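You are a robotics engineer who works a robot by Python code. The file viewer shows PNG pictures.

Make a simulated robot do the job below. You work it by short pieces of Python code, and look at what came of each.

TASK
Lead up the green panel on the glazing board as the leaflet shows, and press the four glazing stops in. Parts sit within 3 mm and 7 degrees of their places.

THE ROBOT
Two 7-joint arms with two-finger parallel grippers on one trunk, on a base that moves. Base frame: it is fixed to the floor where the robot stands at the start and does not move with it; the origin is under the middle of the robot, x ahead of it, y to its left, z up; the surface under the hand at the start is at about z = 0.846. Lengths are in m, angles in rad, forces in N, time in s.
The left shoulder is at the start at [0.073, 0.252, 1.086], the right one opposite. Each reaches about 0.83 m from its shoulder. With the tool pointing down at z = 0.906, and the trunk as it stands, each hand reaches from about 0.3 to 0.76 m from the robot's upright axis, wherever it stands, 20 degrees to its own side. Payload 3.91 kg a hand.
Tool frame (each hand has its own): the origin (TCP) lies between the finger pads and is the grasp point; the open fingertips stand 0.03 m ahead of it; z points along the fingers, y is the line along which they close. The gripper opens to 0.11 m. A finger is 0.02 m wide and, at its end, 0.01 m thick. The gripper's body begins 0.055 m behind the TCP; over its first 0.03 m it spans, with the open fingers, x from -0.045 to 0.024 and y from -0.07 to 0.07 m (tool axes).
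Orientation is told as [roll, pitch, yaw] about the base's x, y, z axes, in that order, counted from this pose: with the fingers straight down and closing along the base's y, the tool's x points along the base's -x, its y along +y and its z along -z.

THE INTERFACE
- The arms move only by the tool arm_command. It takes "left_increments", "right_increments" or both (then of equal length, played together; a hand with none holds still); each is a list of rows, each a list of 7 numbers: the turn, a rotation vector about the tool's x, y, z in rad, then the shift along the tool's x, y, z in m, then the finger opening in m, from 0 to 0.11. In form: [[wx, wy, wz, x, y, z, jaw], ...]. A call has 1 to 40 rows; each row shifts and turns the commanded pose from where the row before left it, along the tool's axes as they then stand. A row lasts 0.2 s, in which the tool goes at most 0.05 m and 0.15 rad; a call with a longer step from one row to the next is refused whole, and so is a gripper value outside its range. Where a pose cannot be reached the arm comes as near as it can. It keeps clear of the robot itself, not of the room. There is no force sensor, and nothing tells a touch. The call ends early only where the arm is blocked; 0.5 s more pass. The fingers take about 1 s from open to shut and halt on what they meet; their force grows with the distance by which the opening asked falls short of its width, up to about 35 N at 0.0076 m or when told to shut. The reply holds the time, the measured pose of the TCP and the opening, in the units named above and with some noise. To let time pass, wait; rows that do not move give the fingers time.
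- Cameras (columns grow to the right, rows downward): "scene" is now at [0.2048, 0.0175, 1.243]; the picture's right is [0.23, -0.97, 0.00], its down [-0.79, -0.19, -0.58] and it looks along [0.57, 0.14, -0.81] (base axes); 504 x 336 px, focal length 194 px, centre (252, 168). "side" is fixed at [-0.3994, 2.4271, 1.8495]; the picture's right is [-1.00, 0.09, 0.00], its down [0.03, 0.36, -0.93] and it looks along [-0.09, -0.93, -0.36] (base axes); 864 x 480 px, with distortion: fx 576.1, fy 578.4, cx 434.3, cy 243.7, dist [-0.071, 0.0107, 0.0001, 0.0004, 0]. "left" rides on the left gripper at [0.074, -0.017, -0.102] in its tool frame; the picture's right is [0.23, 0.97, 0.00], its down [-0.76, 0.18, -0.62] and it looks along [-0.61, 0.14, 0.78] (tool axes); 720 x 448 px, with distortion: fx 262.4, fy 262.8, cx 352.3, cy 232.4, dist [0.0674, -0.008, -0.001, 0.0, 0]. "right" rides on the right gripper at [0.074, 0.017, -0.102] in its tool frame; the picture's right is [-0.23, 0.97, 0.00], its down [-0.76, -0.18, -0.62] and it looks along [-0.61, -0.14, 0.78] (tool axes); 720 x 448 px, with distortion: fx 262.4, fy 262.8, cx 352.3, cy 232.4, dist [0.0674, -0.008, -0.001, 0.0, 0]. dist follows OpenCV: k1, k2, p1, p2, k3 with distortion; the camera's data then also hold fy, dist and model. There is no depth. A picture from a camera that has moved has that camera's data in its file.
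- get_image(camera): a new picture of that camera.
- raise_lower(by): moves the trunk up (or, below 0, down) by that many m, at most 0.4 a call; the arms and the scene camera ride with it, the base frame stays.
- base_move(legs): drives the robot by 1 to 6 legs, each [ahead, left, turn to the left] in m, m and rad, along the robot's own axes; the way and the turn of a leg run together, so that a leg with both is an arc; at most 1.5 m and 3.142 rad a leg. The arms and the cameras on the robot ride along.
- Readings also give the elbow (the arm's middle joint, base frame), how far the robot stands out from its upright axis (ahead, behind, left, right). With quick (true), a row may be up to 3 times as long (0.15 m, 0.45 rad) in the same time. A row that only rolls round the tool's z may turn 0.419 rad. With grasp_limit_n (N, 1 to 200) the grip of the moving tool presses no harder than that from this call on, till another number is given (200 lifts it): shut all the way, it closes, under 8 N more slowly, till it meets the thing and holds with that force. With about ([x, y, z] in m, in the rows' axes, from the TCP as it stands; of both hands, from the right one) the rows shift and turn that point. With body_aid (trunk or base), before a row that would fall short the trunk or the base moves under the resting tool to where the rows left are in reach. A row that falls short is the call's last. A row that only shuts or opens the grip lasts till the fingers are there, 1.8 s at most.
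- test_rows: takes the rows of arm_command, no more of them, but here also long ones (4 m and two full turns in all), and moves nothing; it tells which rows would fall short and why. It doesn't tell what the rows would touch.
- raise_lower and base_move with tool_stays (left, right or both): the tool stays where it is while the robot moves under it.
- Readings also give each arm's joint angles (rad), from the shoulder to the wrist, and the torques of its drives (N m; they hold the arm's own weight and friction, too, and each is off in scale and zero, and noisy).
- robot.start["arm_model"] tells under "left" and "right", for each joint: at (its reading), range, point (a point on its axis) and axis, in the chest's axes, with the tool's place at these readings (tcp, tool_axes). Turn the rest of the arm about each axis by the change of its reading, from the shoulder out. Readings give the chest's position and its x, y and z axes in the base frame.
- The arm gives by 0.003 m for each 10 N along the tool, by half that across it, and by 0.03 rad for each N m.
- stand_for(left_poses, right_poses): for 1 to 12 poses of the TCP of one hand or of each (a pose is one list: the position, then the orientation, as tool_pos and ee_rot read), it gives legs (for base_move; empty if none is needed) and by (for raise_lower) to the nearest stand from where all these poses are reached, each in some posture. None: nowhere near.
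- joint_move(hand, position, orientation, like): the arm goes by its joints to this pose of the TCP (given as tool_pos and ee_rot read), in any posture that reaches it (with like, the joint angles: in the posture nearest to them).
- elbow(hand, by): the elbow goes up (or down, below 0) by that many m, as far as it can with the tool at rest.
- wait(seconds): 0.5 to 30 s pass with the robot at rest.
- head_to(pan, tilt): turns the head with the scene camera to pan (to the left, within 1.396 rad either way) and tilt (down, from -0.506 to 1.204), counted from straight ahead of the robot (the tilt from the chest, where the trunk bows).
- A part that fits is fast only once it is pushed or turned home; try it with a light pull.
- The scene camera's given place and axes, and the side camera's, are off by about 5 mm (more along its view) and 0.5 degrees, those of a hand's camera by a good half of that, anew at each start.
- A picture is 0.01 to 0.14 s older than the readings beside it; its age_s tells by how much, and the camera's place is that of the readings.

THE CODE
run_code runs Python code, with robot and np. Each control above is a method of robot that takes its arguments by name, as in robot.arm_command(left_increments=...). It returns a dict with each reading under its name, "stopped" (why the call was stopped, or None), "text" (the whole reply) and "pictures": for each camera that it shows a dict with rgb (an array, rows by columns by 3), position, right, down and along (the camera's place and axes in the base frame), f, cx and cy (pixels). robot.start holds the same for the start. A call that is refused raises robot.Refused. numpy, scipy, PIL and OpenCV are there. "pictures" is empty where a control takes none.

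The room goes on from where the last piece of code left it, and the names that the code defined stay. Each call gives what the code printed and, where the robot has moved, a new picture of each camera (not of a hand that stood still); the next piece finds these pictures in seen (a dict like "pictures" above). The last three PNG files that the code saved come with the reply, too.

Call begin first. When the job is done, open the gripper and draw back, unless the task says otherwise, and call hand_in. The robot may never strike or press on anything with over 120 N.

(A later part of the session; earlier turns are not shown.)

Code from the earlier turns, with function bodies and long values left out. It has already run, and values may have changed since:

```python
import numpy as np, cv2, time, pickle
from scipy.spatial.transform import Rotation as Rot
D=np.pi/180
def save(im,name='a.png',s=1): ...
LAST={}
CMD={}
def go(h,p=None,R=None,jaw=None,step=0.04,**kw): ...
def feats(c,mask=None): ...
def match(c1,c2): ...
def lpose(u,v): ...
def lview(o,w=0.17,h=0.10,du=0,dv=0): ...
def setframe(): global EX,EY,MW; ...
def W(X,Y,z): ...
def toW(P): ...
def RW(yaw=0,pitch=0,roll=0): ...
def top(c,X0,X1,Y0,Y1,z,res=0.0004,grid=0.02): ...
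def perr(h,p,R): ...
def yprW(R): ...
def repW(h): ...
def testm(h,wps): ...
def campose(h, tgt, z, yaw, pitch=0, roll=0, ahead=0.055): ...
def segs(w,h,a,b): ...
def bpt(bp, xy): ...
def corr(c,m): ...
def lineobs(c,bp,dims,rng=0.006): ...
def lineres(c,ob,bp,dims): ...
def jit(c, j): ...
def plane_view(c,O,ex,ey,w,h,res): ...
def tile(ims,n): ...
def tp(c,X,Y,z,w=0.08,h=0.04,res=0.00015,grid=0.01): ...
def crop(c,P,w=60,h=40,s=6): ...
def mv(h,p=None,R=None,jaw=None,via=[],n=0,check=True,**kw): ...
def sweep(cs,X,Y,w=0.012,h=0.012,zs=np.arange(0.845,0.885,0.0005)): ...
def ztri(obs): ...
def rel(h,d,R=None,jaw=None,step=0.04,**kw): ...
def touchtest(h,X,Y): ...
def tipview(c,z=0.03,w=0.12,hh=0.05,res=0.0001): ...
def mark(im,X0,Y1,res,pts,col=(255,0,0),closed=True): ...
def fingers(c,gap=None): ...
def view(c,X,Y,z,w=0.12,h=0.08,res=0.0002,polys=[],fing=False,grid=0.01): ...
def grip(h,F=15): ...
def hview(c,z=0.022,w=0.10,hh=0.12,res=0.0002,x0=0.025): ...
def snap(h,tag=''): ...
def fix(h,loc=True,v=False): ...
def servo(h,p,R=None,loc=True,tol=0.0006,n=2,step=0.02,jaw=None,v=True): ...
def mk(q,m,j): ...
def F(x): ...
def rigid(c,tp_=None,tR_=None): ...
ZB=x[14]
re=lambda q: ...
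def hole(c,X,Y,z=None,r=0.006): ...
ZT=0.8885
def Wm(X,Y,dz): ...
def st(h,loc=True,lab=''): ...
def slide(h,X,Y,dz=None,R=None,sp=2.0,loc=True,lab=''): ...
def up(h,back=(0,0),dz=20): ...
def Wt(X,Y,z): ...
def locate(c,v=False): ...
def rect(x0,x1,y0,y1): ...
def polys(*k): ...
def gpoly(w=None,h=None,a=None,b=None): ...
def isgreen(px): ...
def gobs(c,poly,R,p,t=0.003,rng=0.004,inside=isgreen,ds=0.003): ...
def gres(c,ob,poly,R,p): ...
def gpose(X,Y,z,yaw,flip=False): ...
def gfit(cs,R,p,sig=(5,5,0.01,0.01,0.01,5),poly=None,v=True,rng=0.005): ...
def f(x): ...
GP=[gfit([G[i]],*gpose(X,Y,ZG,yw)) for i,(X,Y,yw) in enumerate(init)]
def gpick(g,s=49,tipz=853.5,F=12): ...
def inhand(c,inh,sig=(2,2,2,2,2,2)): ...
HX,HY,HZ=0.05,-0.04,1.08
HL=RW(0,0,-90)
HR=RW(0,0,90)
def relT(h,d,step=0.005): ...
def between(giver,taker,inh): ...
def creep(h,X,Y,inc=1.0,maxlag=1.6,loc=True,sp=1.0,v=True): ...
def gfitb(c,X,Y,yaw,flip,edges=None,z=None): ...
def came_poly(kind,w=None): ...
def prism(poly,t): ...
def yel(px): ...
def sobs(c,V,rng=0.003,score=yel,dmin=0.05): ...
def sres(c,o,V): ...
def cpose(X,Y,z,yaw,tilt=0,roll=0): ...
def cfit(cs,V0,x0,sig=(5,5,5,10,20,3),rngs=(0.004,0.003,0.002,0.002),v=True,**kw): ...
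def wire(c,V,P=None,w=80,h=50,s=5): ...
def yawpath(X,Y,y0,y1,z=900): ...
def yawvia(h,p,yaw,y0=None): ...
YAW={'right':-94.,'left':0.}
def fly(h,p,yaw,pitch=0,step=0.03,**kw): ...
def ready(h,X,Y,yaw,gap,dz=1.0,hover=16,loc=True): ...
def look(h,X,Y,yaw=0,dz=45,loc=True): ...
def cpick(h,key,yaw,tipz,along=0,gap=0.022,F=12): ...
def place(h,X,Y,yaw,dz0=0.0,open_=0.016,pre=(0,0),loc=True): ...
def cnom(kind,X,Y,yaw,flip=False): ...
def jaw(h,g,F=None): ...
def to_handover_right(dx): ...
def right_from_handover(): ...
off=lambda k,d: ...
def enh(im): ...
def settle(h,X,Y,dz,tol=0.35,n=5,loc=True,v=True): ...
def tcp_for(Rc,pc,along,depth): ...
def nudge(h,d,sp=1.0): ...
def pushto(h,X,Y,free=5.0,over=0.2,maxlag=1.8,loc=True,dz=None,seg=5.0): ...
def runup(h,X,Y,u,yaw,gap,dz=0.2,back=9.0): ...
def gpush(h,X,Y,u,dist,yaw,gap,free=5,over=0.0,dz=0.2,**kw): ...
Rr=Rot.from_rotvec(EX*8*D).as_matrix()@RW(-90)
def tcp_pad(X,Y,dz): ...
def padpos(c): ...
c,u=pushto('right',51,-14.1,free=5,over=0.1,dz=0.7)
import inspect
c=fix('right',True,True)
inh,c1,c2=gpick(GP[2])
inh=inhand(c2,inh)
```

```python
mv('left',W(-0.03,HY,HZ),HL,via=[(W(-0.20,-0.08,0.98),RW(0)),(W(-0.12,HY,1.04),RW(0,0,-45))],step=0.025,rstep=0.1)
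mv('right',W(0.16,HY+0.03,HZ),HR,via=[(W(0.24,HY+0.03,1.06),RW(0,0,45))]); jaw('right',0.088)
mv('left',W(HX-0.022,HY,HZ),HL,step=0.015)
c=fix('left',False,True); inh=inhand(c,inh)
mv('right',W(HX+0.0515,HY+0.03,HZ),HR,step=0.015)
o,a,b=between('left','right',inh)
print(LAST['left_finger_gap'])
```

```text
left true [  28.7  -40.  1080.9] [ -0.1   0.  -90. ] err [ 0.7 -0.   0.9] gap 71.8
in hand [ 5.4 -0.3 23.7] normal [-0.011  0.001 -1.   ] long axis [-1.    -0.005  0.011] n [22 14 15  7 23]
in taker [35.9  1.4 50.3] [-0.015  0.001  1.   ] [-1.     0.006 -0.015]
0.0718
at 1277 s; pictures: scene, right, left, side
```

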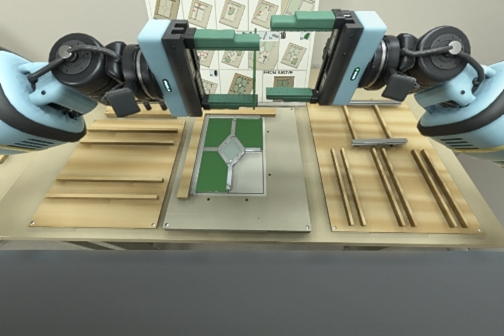

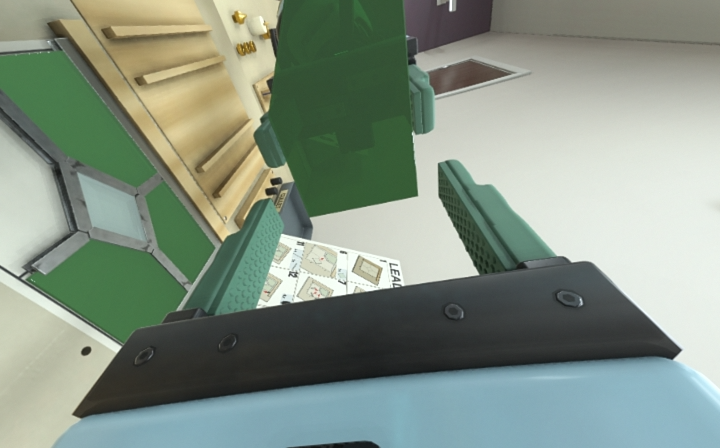

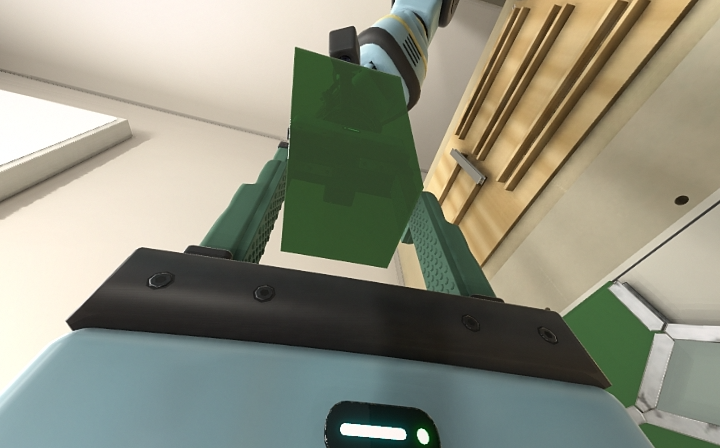

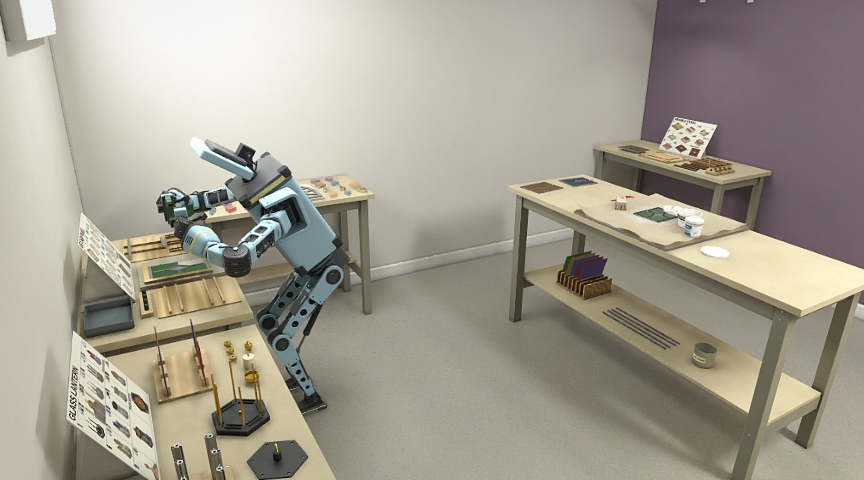

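```python
d=o[1]*1e3-np.array([34.5,0,36.0]); relT('right',d)
o,a,b=between('left','right',inh)
d=o[1]*1e3-np.array([34.5,0,26.5]); relT('right',d,step=0.003)
o,a,b=between('left','right',inh)
o2=inhand(b,o)
save(hview(b,0.025),'a.png')
```

```text
in taker [35.  -0.4 36.2] [-0.015  0.001  1.   ] [-1.     0.005 -0.015]
in taker [33.4 -0.7 26.8] [-0.015  0.     1.   ] [-1.     0.005 -0.015]
in hand [34.3 -1.  24.8] normal [-0.014  0.002  1.   ] long axis [-1.    -0.001 -0.014] n [22  8 14  0 11]
at 1279 s; pictures: scene, right, side, a.png
```

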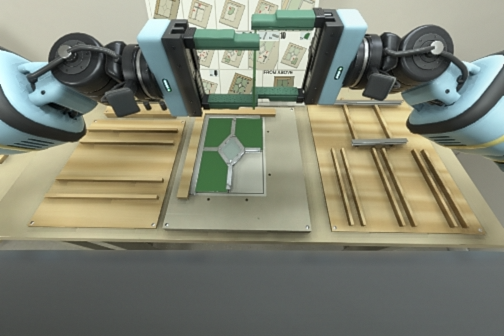

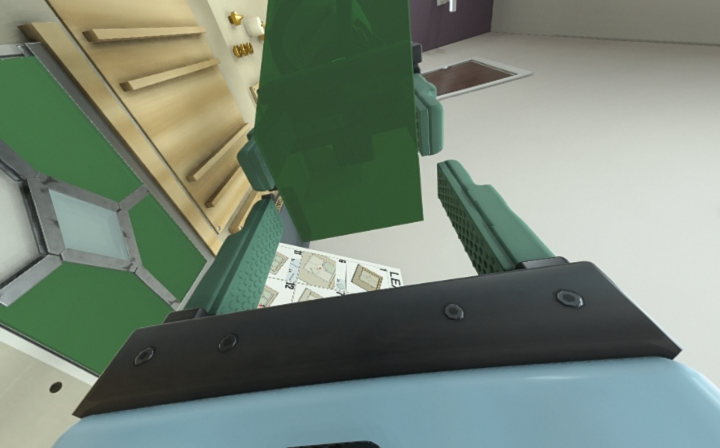

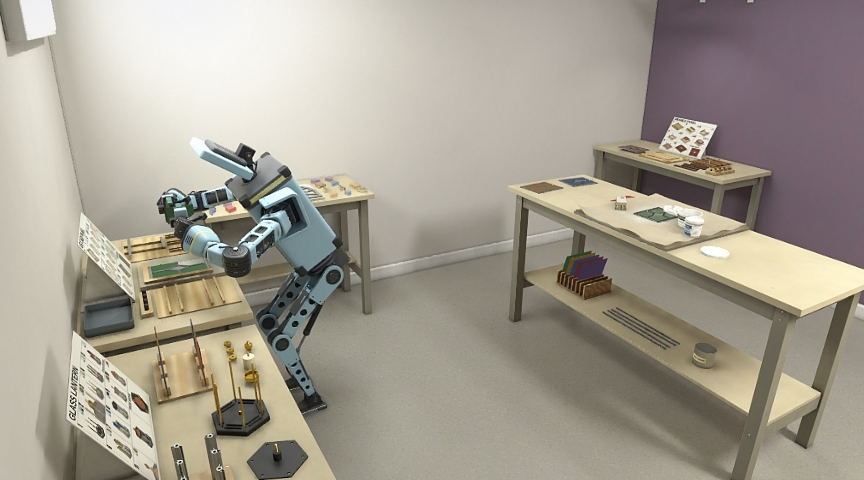

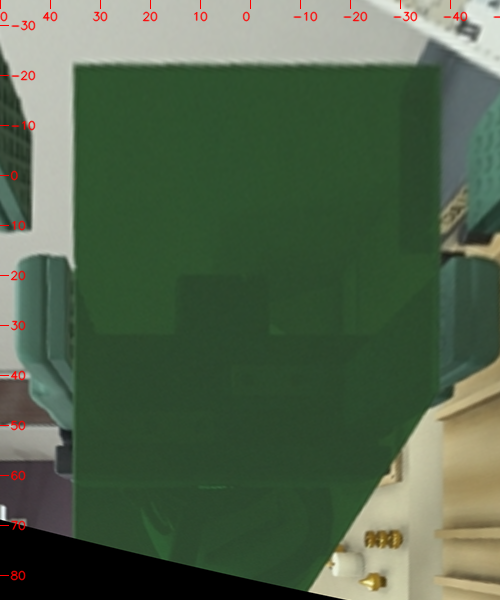

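```python
relT('right',(0,-0.6,0),step=0.002)
grip('right',14)
g=LAST['right_finger_gap']; assert 0.0705<g<0.0735, g
o,a,b=between('left','right',inh)
jaw('left',0.088); relT('left',(0,0,-20))
c=fix('right',False,True); inhR=inhand(c,o)
mv('left',W(-0.28,-0.04,0.98),RW(0),via=[(W(-0.12,HY,HZ),HL),(W(-0.2,HY,1.06),RW(0,0,-30))],step=0.03); YAW['left']=0
mv('right',Wm(50,-10,70),RW(0),via=[(W(0.07,0,1.04),RW(0,0,45))],step=0.02,rstep=0.1); YAW['right']=0
c=fix('right',False,True); inhR=inhand(c,inhR)
save(hview(c,0.025,x0=0.035,hh=0.13),'a.png')
```

```text
grip gap 71.9 None
in taker [34.2 -0.7 26.1] [-0.015  0.001  1.   ] [-1.     0.004 -0.015]
right true [  78.1  -11.1 1081.7] [ 0.2 -0.  89.8] err [0.6 0.8 1.3] gap 71.9
in hand [34.4 -0.5 25.1] normal [-0.02  0.    1.  ] long axis [-1.    -0.002 -0.02 ] n [22  7 13  0  8]
right true [ 49.8 -12.4 957. ] [-0.3  0.2 -0.1] err [-0.2 -2.4 -1.5] gap 71.9
in hand [34.5 -0.2 24.1] normal [-0.011  0.012  1.   ] long axis [-1.    -0.003 -0.011] n [ 8  9 14  0 19]
at 1291 s; pictures: scene, right, left, side, a.png
```

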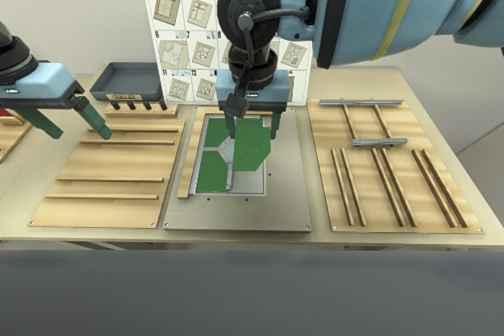

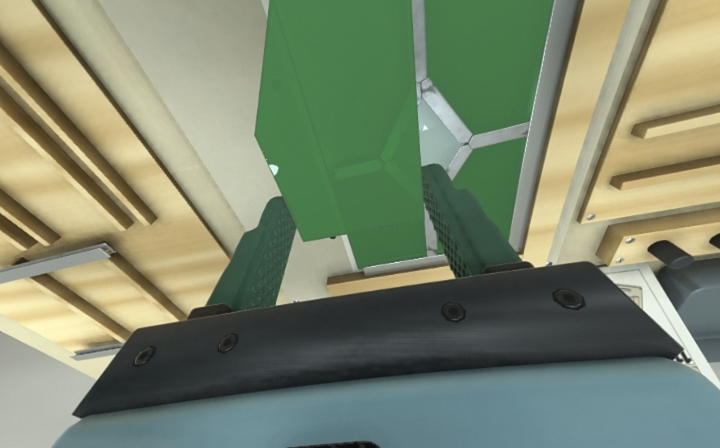

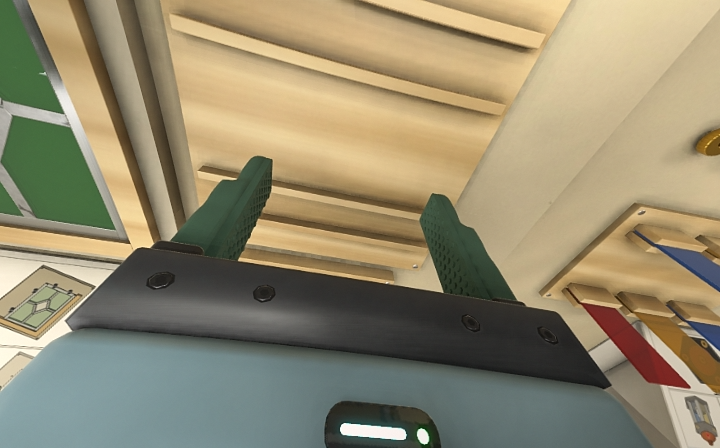

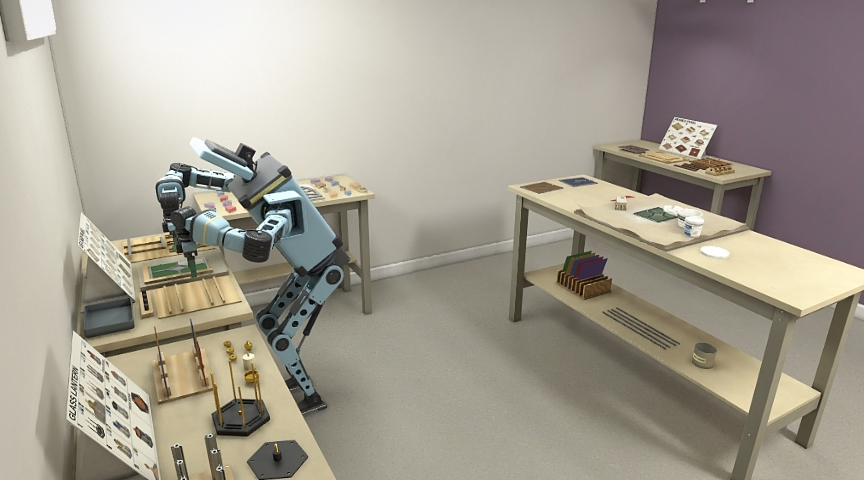

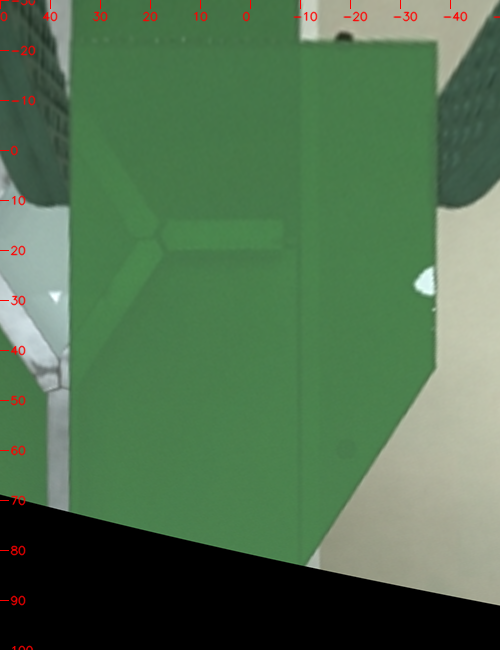

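```python
TX,TY=37.5+21,-56-9-34.5
fly('right',Wm(TX,TY+10,60),-90,step=0.02,rstep=0.1)
fly('right',Wm(TX,TY,30),-180,step=0.02,rstep=0.1)
c=servo('right',Wm(TX,TY,18),RW(-180,-1.8),n=1)
inhR=inhand(c,inhR)
Rg,pg=c['tR']@inhR[0],c['tp']+c['tR']@inhR[1]
P=np.c_[gpoly(),np.zeros(5)]@Rg.T+pg
print(np.round(np.array([toW(p) for p in P])*1e3,1), ZB)
save(view(c,0.05,-0.06,pg[2],0.18,0.18,0.00025,polys('hR','vB','dBR')),'a.png')
```

```text
right servo [ 60.3 -99.5 906.5] [-180.1   -1.8   -0.4] err [ 1.8 -0.  -0. ] it 1 gap 71.9
in hand [34.5 -0.1 24.3] normal [-0.005 -0.003  1.   ] long axis [-1.    -0.003 -0.005] n [10 10 14  0 20]
[[  95.8 -120.5  882.8]
 [  23.8 -120.1  883.4]
 [  24.1  -56.1  881. ]
 [  53.6  -11.3  879.1]
 [  96.3  -11.5  878.7]] 0.8588626235130663
at 1300 s; pictures: scene, right, side, a.png
```

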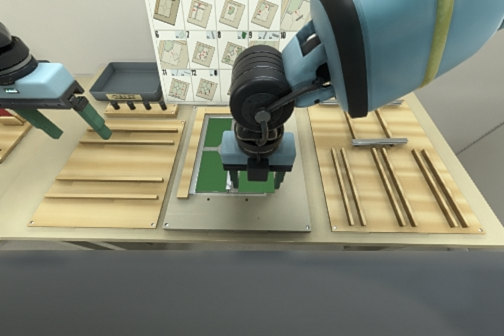

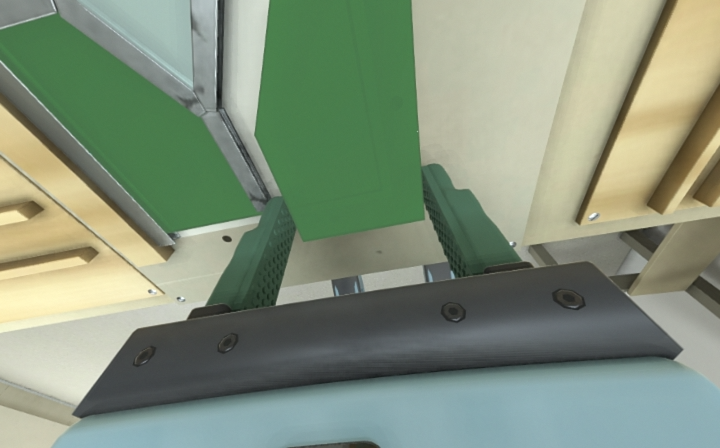

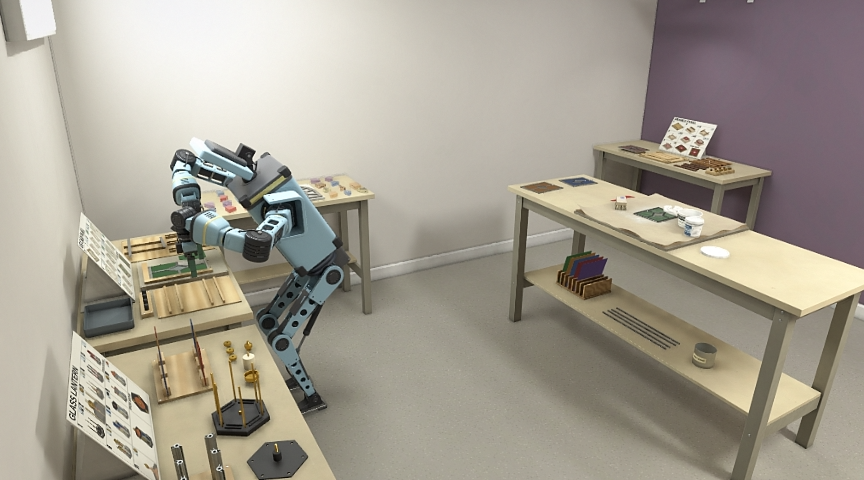

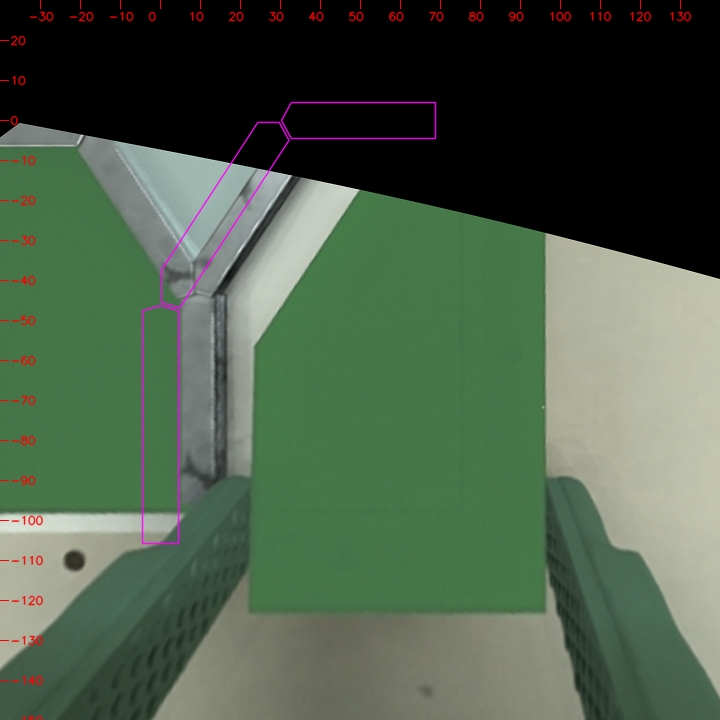

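```python
go('right',Wm(TX,TY,4),step=0.004,v=False); c=st('right')
e=c['tp']-CMD['right'][0]; assert np.linalg.norm(e)<0.004
CMD['right']=(CMD['right'][0]+0.7*e,CMD['right'][1])
go('right',Wm(TX,TY,0.6),step=0.002,v=False); c=st('right')
jaw('right',0.078); c1=st('right')
up('right',dz=24)
c=look('right',60,-80,-180,45)
g=gfit([c],*gpose(58.5,-65,ZB*1e3+1.5,180,True))
save(view(c,0.05,-0.06,ZB+0.003,0.18,0.18,0.00025,polys('hR','vB','dBR')),'a.png')
```

```text
right tip (59.1 -99.6 4.9) lag (0.6 -0.1 0.9) ypr [-180.2   -1.8   -0.3] gap 71.9
 right tip (59.3 -99.4 1.2) lag (0.8 0.1 0.6) ypr [-180.2   -1.9   -0.3] gap 71.9
 right tip (59.4 -99.2 2.0) lag (0.9 0.3 1.4) ypr [-180.2   -1.9    0. ] gap 77.8
glass at [ 59.3 -66.5 860.4] yaw 179.7 normal [-0.  0. -1.] n [[6, 17, 16, 11, 34]] rms 0.12
at 1305 s; pictures: scene, right, side, a.png
```

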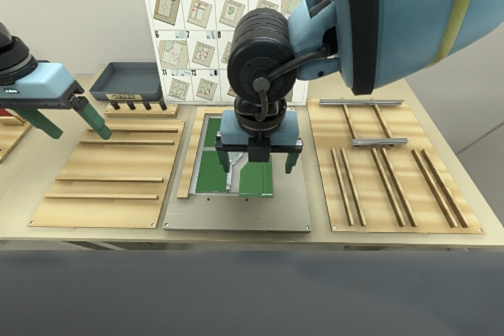

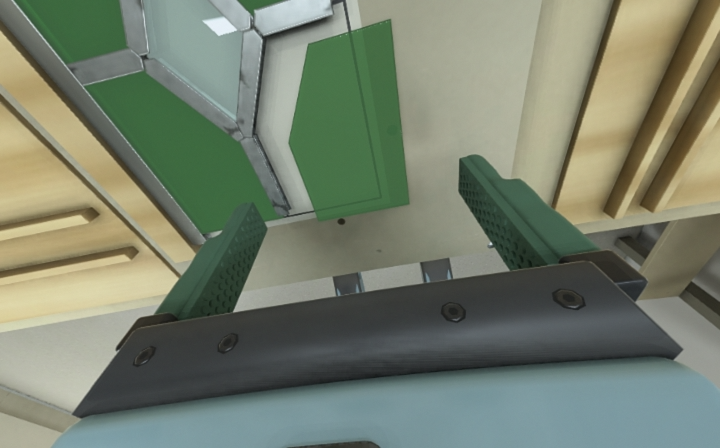

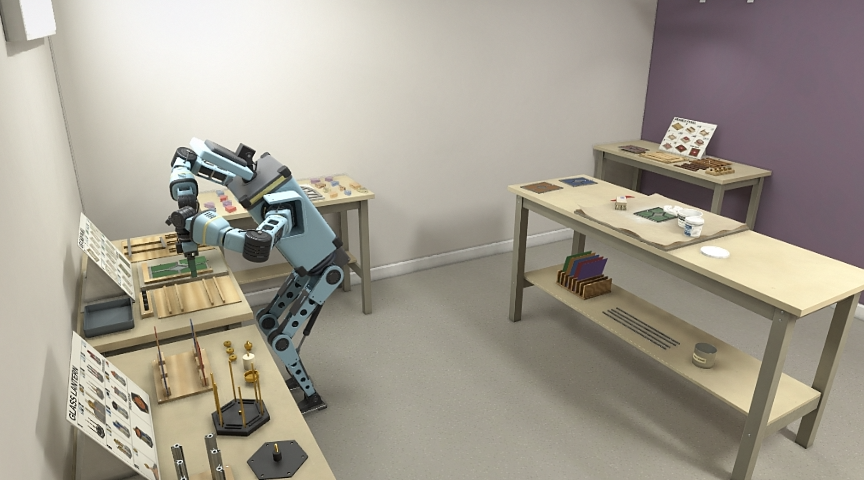

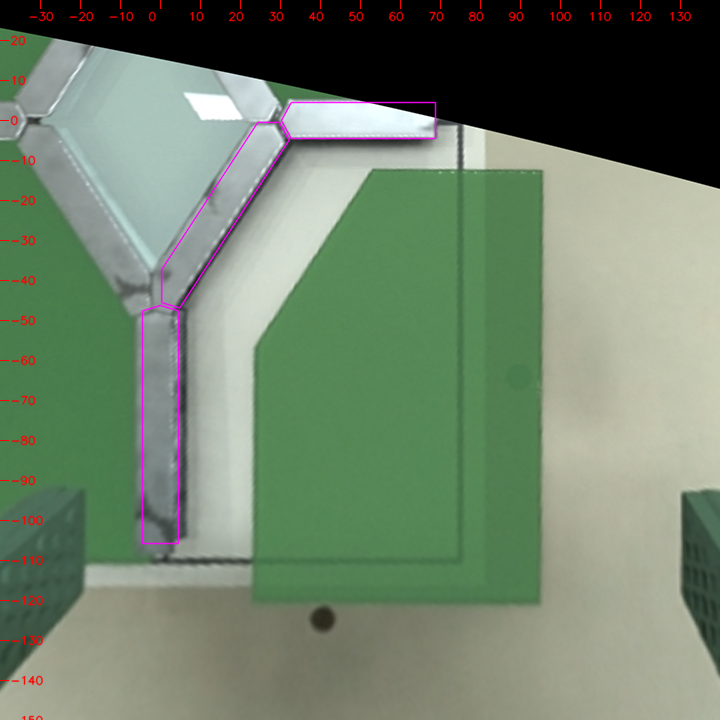

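```python
c=gpush('right',59.3+36+10,-67,(-1,0),17.5,-90,0.07,free=4)
c=look('right',80,-66,-90,45)
g=gfitb(c,41.8,-66.5,180,True,edges=[0,1,2,3,4],z=ZB*1e3+1.5)
save(view(c,0.04,-0.06,ZB+0.007,0.16,0.16,0.0002,polys('hR','vB','dBR')),'a.png')
```

```text
ready right tip (114.0 -67.3 0.7) lag (-0.3 -0.3 0.2) ypr [-90.    0.   -0.1] gap 69.8
runup (107.6,-68.1,0.3) cmd z -0.4
push (104.7,-68.3,0.1)0.9 (100.2,-67.9,-0.4)0.4 (96.3,-67.8,-0.2)0.5 (92.6,-67.7,0.9)0.8 3.6/-0.2 2.7/-0.1 2.7/0.9 0.8/0.0 -0.3/-0.6 end (87.5,-67.3,0.2)
pane (41.4 -66.2) yaw 179.9 [16 14 15 12 34] rms 0.15
at 1324 s; pictures: scene, right, side, a.png
```

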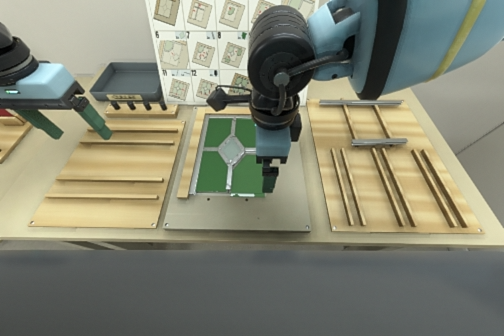

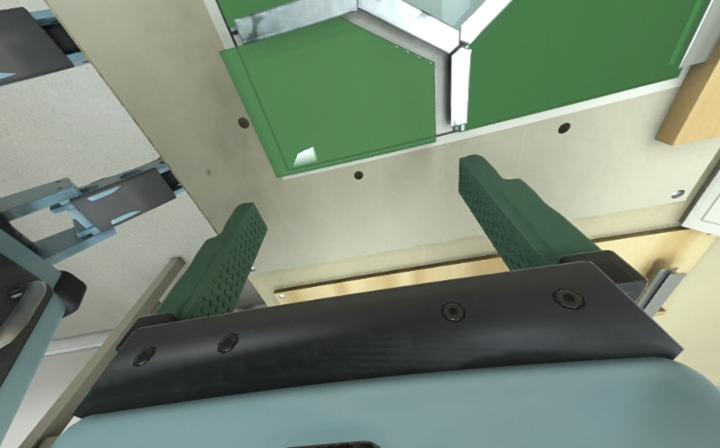

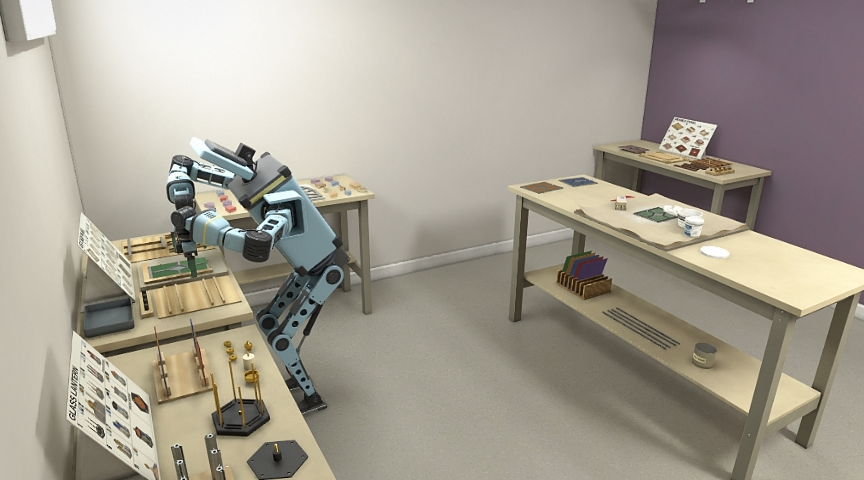

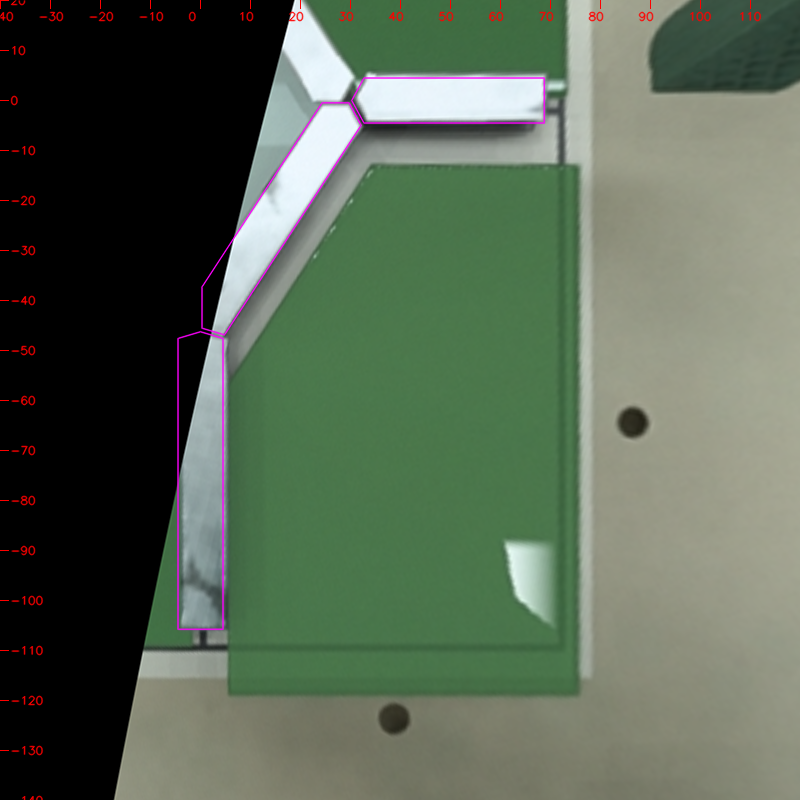

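```python
c=gpush('right',42.5,-66.2-54.5-10,(0,1),10.0,-180,0.042,free=5)
c=look('right',45,-62,-180,45)
g=gfitb(c,41.4,-56.2,180,True,edges=[0,1,4],z=ZB*1e3+1.8)
save(view(c,0.04,-0.05,ZB+0.007,0.16,0.16,0.0002,polys('hR','vB','dBR','dBL','dTR')),'a.png')
```

```text
ready right tip (42.4 -140.1 0.9) lag (-0.1 -0.4 0.4) ypr [-179.9   -0.3    0.3] gap 42.2
runup (42.1,-134.1,0.2) cmd z -0.3
push (43.1,-129.4,0.2)-0.1 (42.6,-126.4,0.2)0.7 4.7/0.0 3.7/0.0 2.7/0.0 1.6/-0.1 0.6/-0.0 0.6/0.4 -0.3/-0.2 end (42.7,-120.4,0.2)
pane (42.0 -55.6) yaw 179.8 [22  1  0  0 34] rms 0.21
at 1343 s; pictures: scene, right, side, a.png
```

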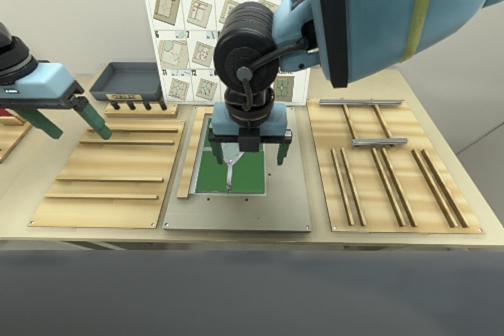

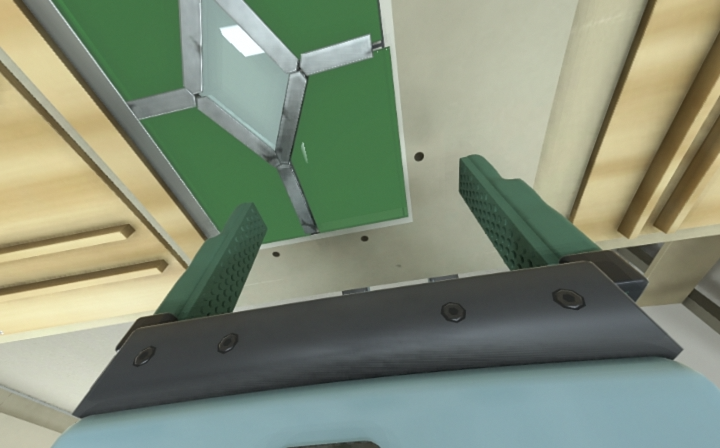

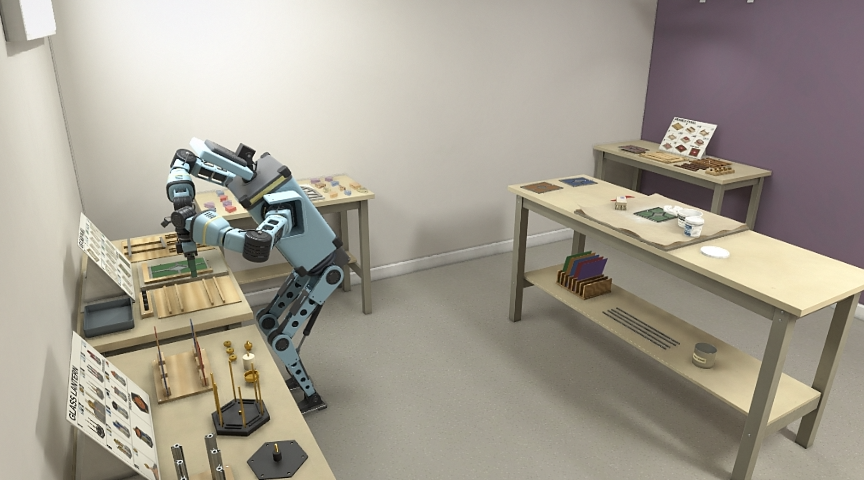

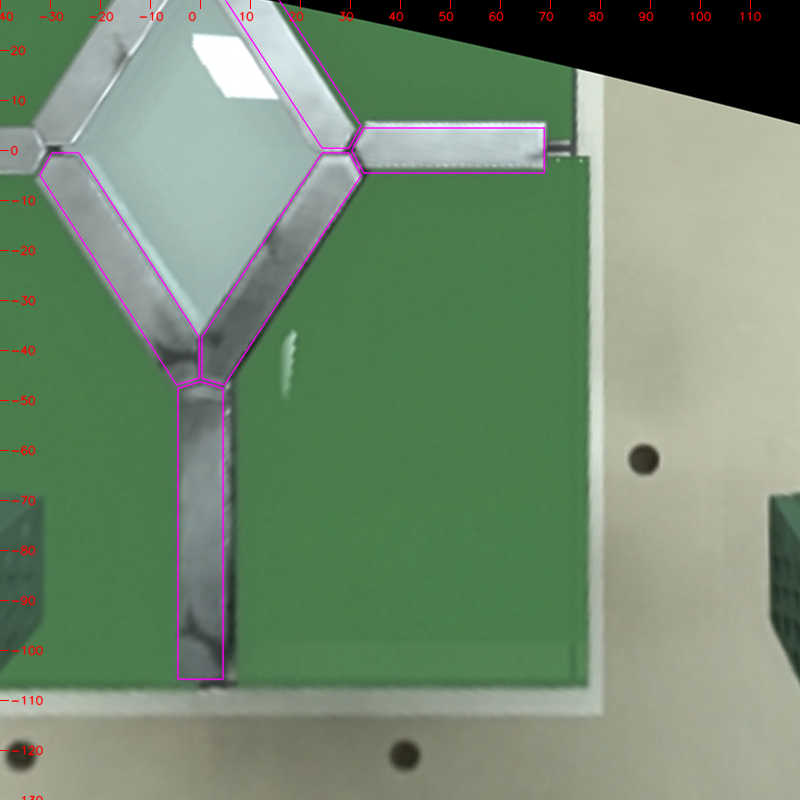

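```python
c=gpush('right',88.0,-57,(-1,0),4.4,-90,0.07,free=5.5)
c=look('right',45,-62,-90,45)
g=gfitb(c,37.6,-55.8,180,True,edges=[0,4])
a=view(c,0.03,-0.05,ZB+0.007,0.16,0.16,0.0002,polys('hR','vB','dBR','dBL','dTR','hL','dTL'))
c2=look('right',30,-40,-180,50)
g=gfitb(c2,37.6,-55.8,180,True,edges=[0,4])
b=view(c2,0.01,-0.04,ZB+0.007,0.19,0.18,0.0002,polys('hR','vB','dBR','dBL','dTR','hL','dTL','bL'))
save(a,'a.png'); save(b,'b.png')
```

```text
ready right tip (96.8 -57.6 0.1) lag (-0.2 -0.6 -0.4) ypr [-90.1  -0.1   0.1] gap 69.8
runup (90.4,-57.6,0.3) cmd z -0.3
push (89.4,-57.5,0.2)0.3 4.7/-0.1 4.6/0.8 3.3/0.5 1.8/0.0 0.5/-0.4 0.4/-0.0 -0.5/-0.5 end (83.1,-57.8,0.2)
pane (37.1 -57.3) yaw 180.1 [22  0  0  0 34] rms 0.10
pane (39.2 -56.7) yaw 180.3 [22  0  0  0 10] rms 0.10
at 1363 s; pictures: scene, right, side, a.png, b.png
```

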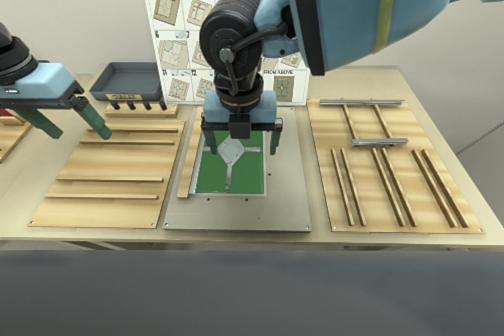

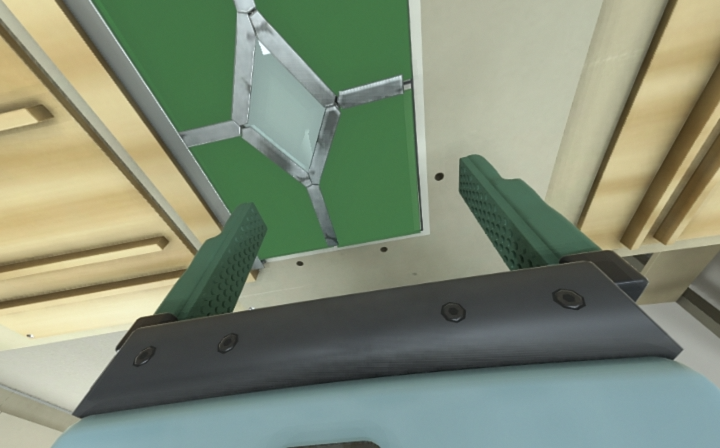

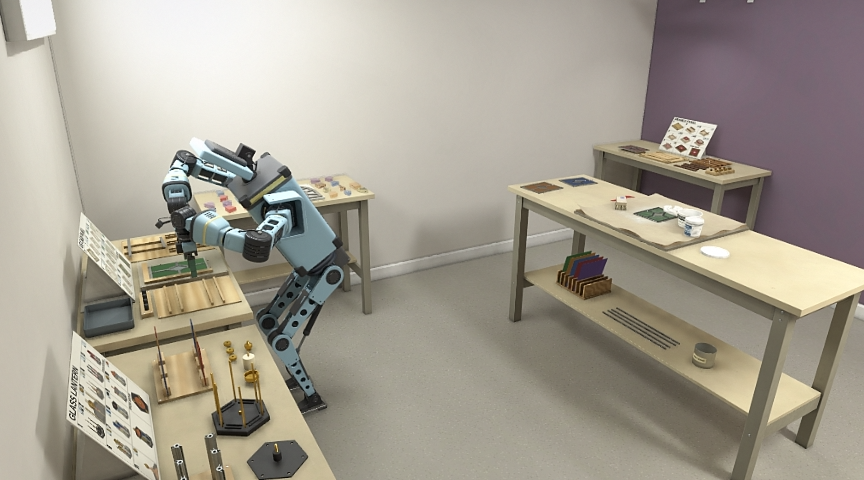

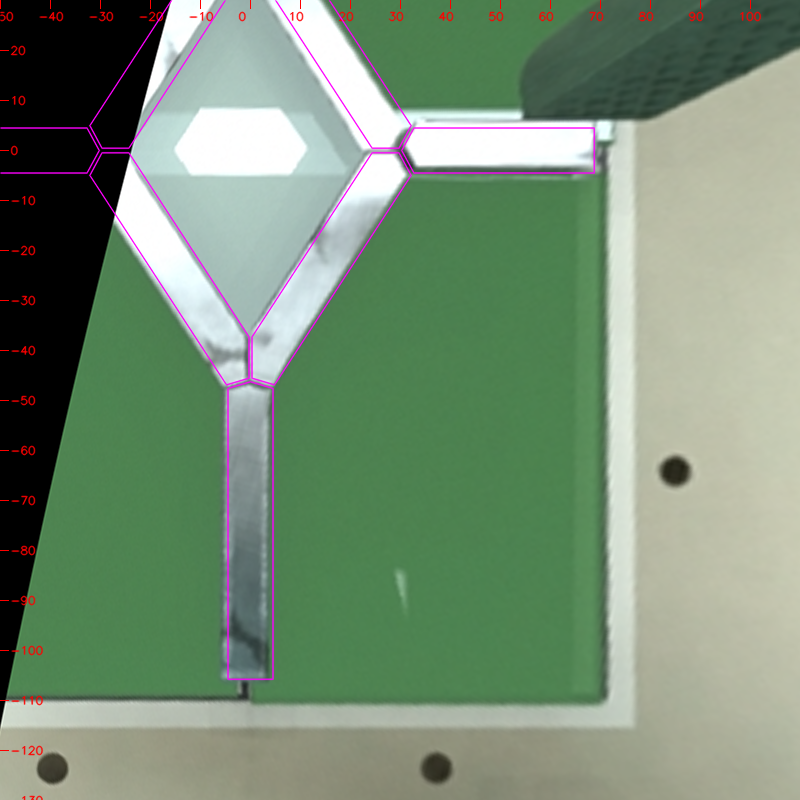

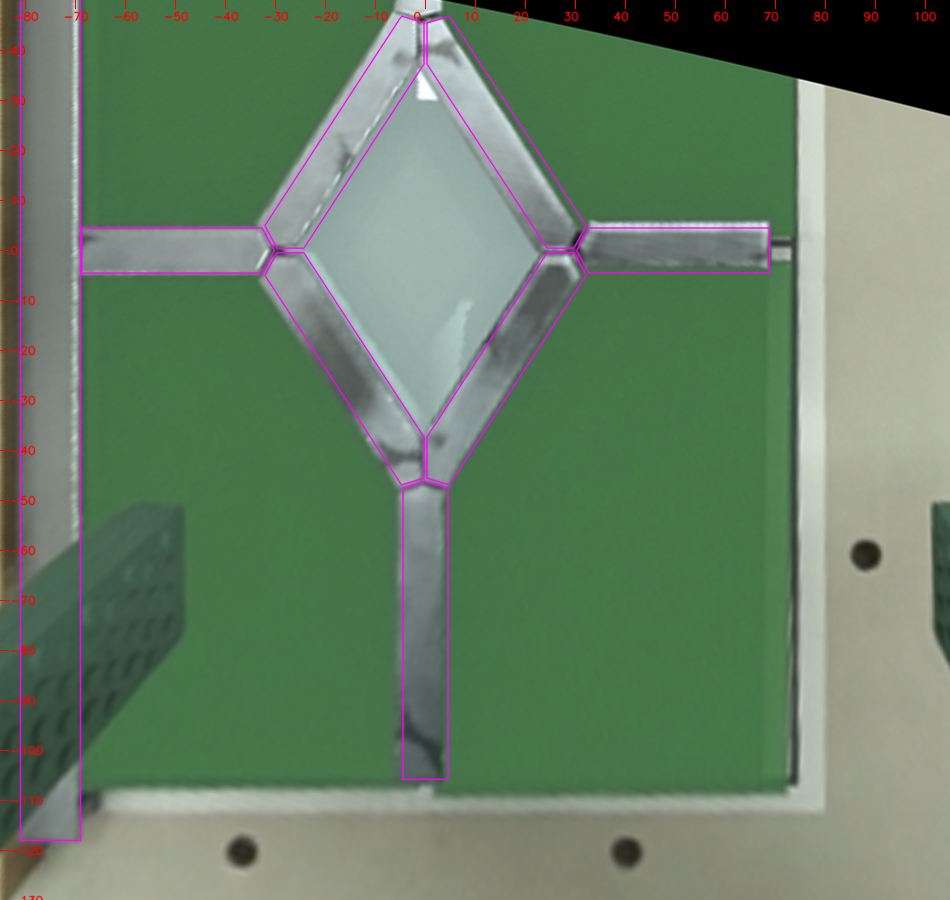

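```python
fly('right',Wm(90,-20,45),-225)
fly('right',Wm(112,-10,14),-268,step=0.02)
c=fix('right',True,True)
ims=[crop(c,W(0.069,0,ZB+0.004),50,34,10),crop(c,W(0.072,-0.1,ZB+0.004),50,34,10),crop(c,W(0.072,0.105,ZB+0.004),50,34,10),crop(c,W(0.032,0,ZB+0.004),50,34,10)]
save(tile(ims,2),'a.png')
```

```text
right true [112.2  -9.7 901.4] [91.9 -0.1 -0.1] err [ 0.2  0.3 -1.1] gap 109.8
at 1366 s; pictures: scene, right, side, a.png
```

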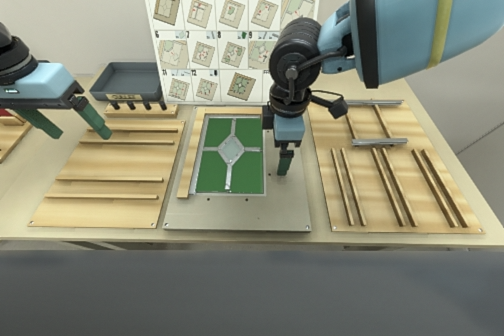

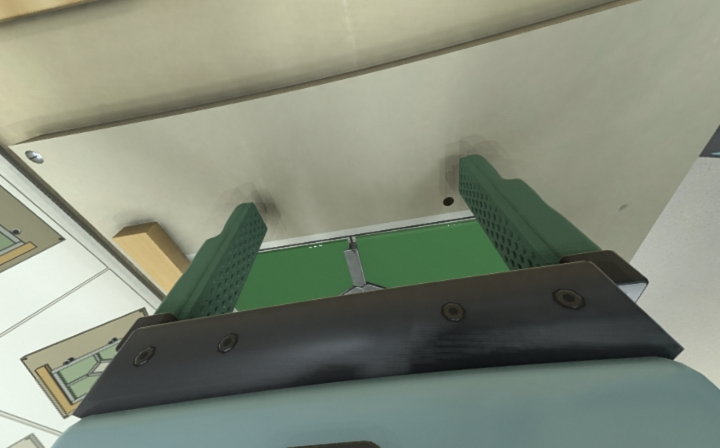

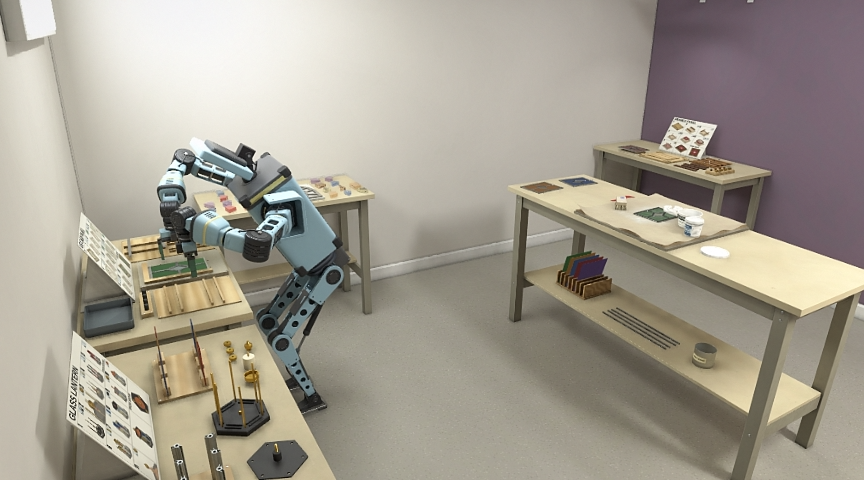

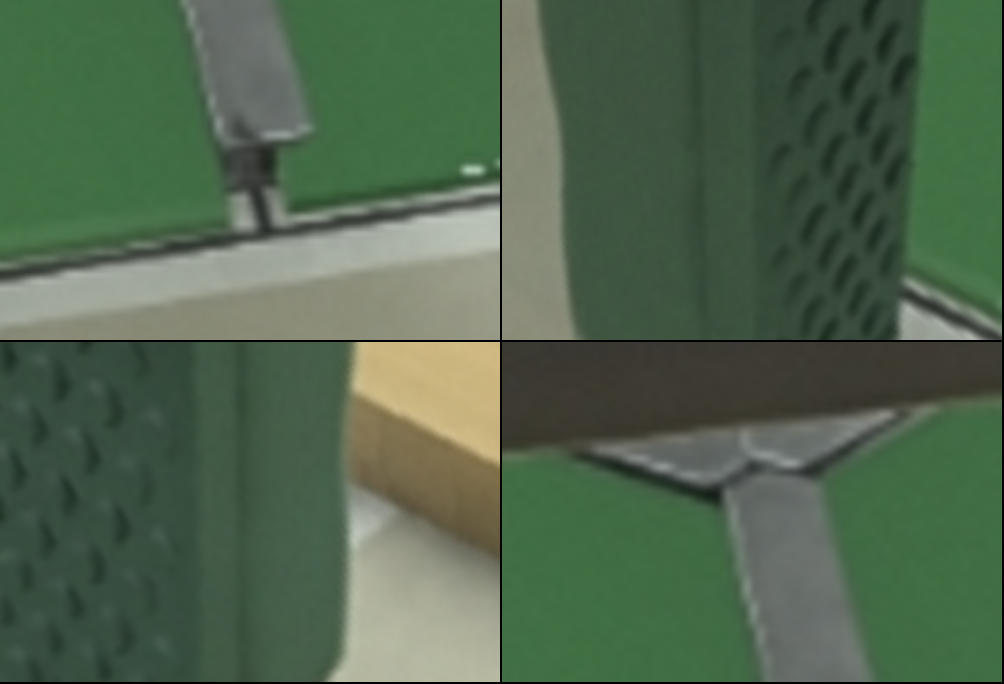

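```python
rel('right',(0,0,20),step=0.01)
fly('right',Wm(70,-90,35),-200)
c=gpush('right',40,-57.3-54.5-10,(0,1),1.5,-180,0.042,free=3)
c=look('right',30,-75,-180,40)
g=gfitb(c,37.6,-55.8,180,True,edges=[0])
b=view(c,0.01,-0.05,ZB+0.007,0.19,0.16,0.0002,polys('hR','vB','dBR','dBL','dTR','hL','dTL','bL'))
save(b,'b.png')
```

```text
ready right tip (39.6 -131.1 0.5) lag (-0.4 -0.3 0.0) ypr [-180.2    0.2    0.2] gap 41.7
runup (40.4,-124.2,0.7) cmd z -0.3
push (40.5,-123.4,-0.5)0.1 2.0/-0.1 0.7/-0.3 0.8/0.3 0.0/0.1 end (40.3,-120.3,0.8)
pane (37.6 -56.3) yaw 179.2 [22  0  0  0  0] rms 0.10
at 1383 s; pictures: scene, right, side, b.png
```

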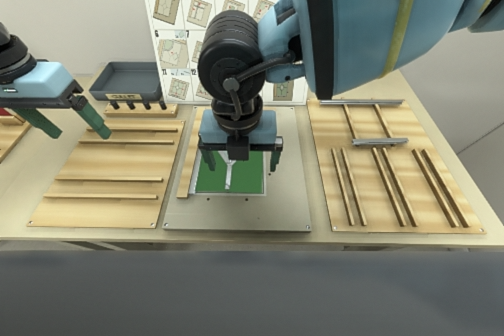

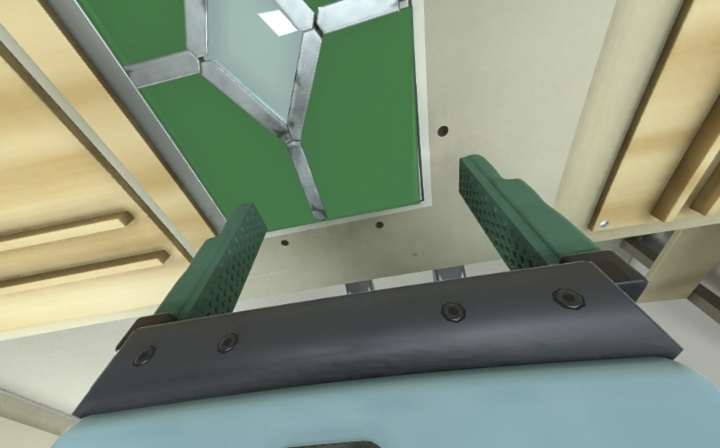

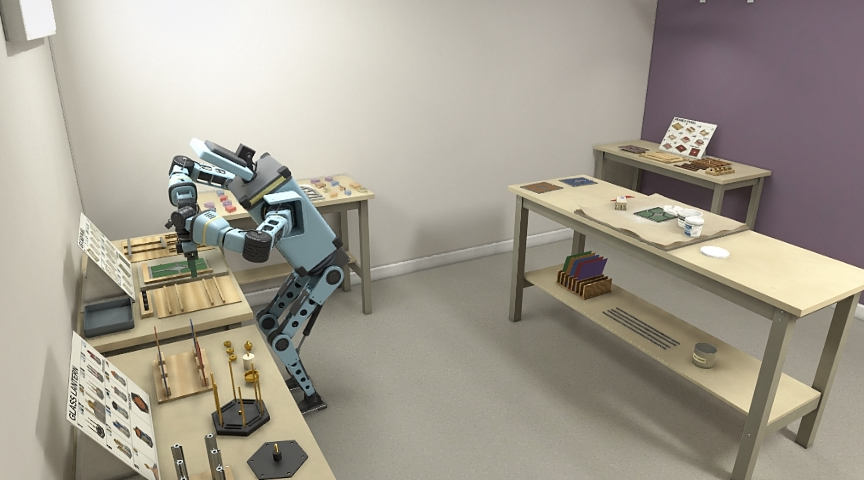

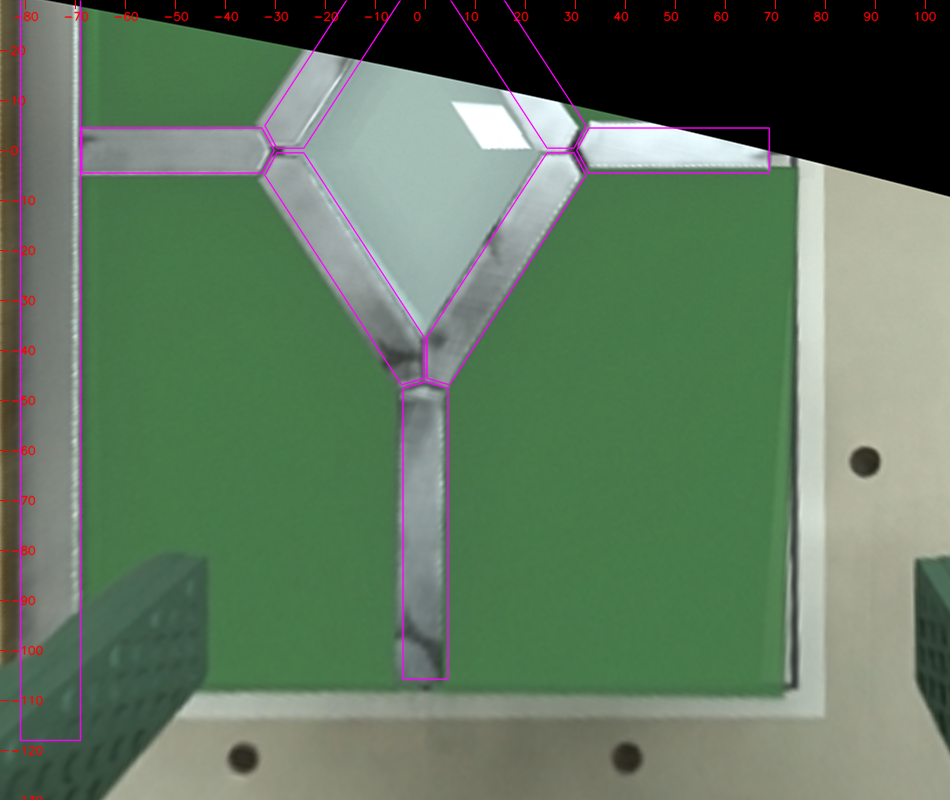

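```python
c=gpush('right',58,-122.0,(0,1),1.8,-180,0.006,free=3,dz=0.0)
c=look('right',45,-55,-180,40)
g=gfitb(c,37.6,-55.8,180,True,edges=[0])
b=view(c,0.02,-0.045,ZB+0.007,0.16,0.17,0.0002,polys('hR','vB','dBR','dBL','dTR','hL','dTL','bL'))
save(b,'b.png')
```

```text
ready right tip (58.0 -130.6 0.7) lag (0.0 0.4 0.4) ypr [-180.1    0.2   -0.3] gap 6.0
runup (57.7,-124.8,-0.0) cmd z -0.4
push (57.9,-123.7,-0.1)0.5 1.9/-0.6 1.0/-0.6 0.1/-0.8 end (57.9,-120.3,-0.2)
pane (37.6 -56.0) yaw 178.9 [22  0  0  0  0] rms 0.10
at 1401 s; pictures: scene, right, side, b.png
```

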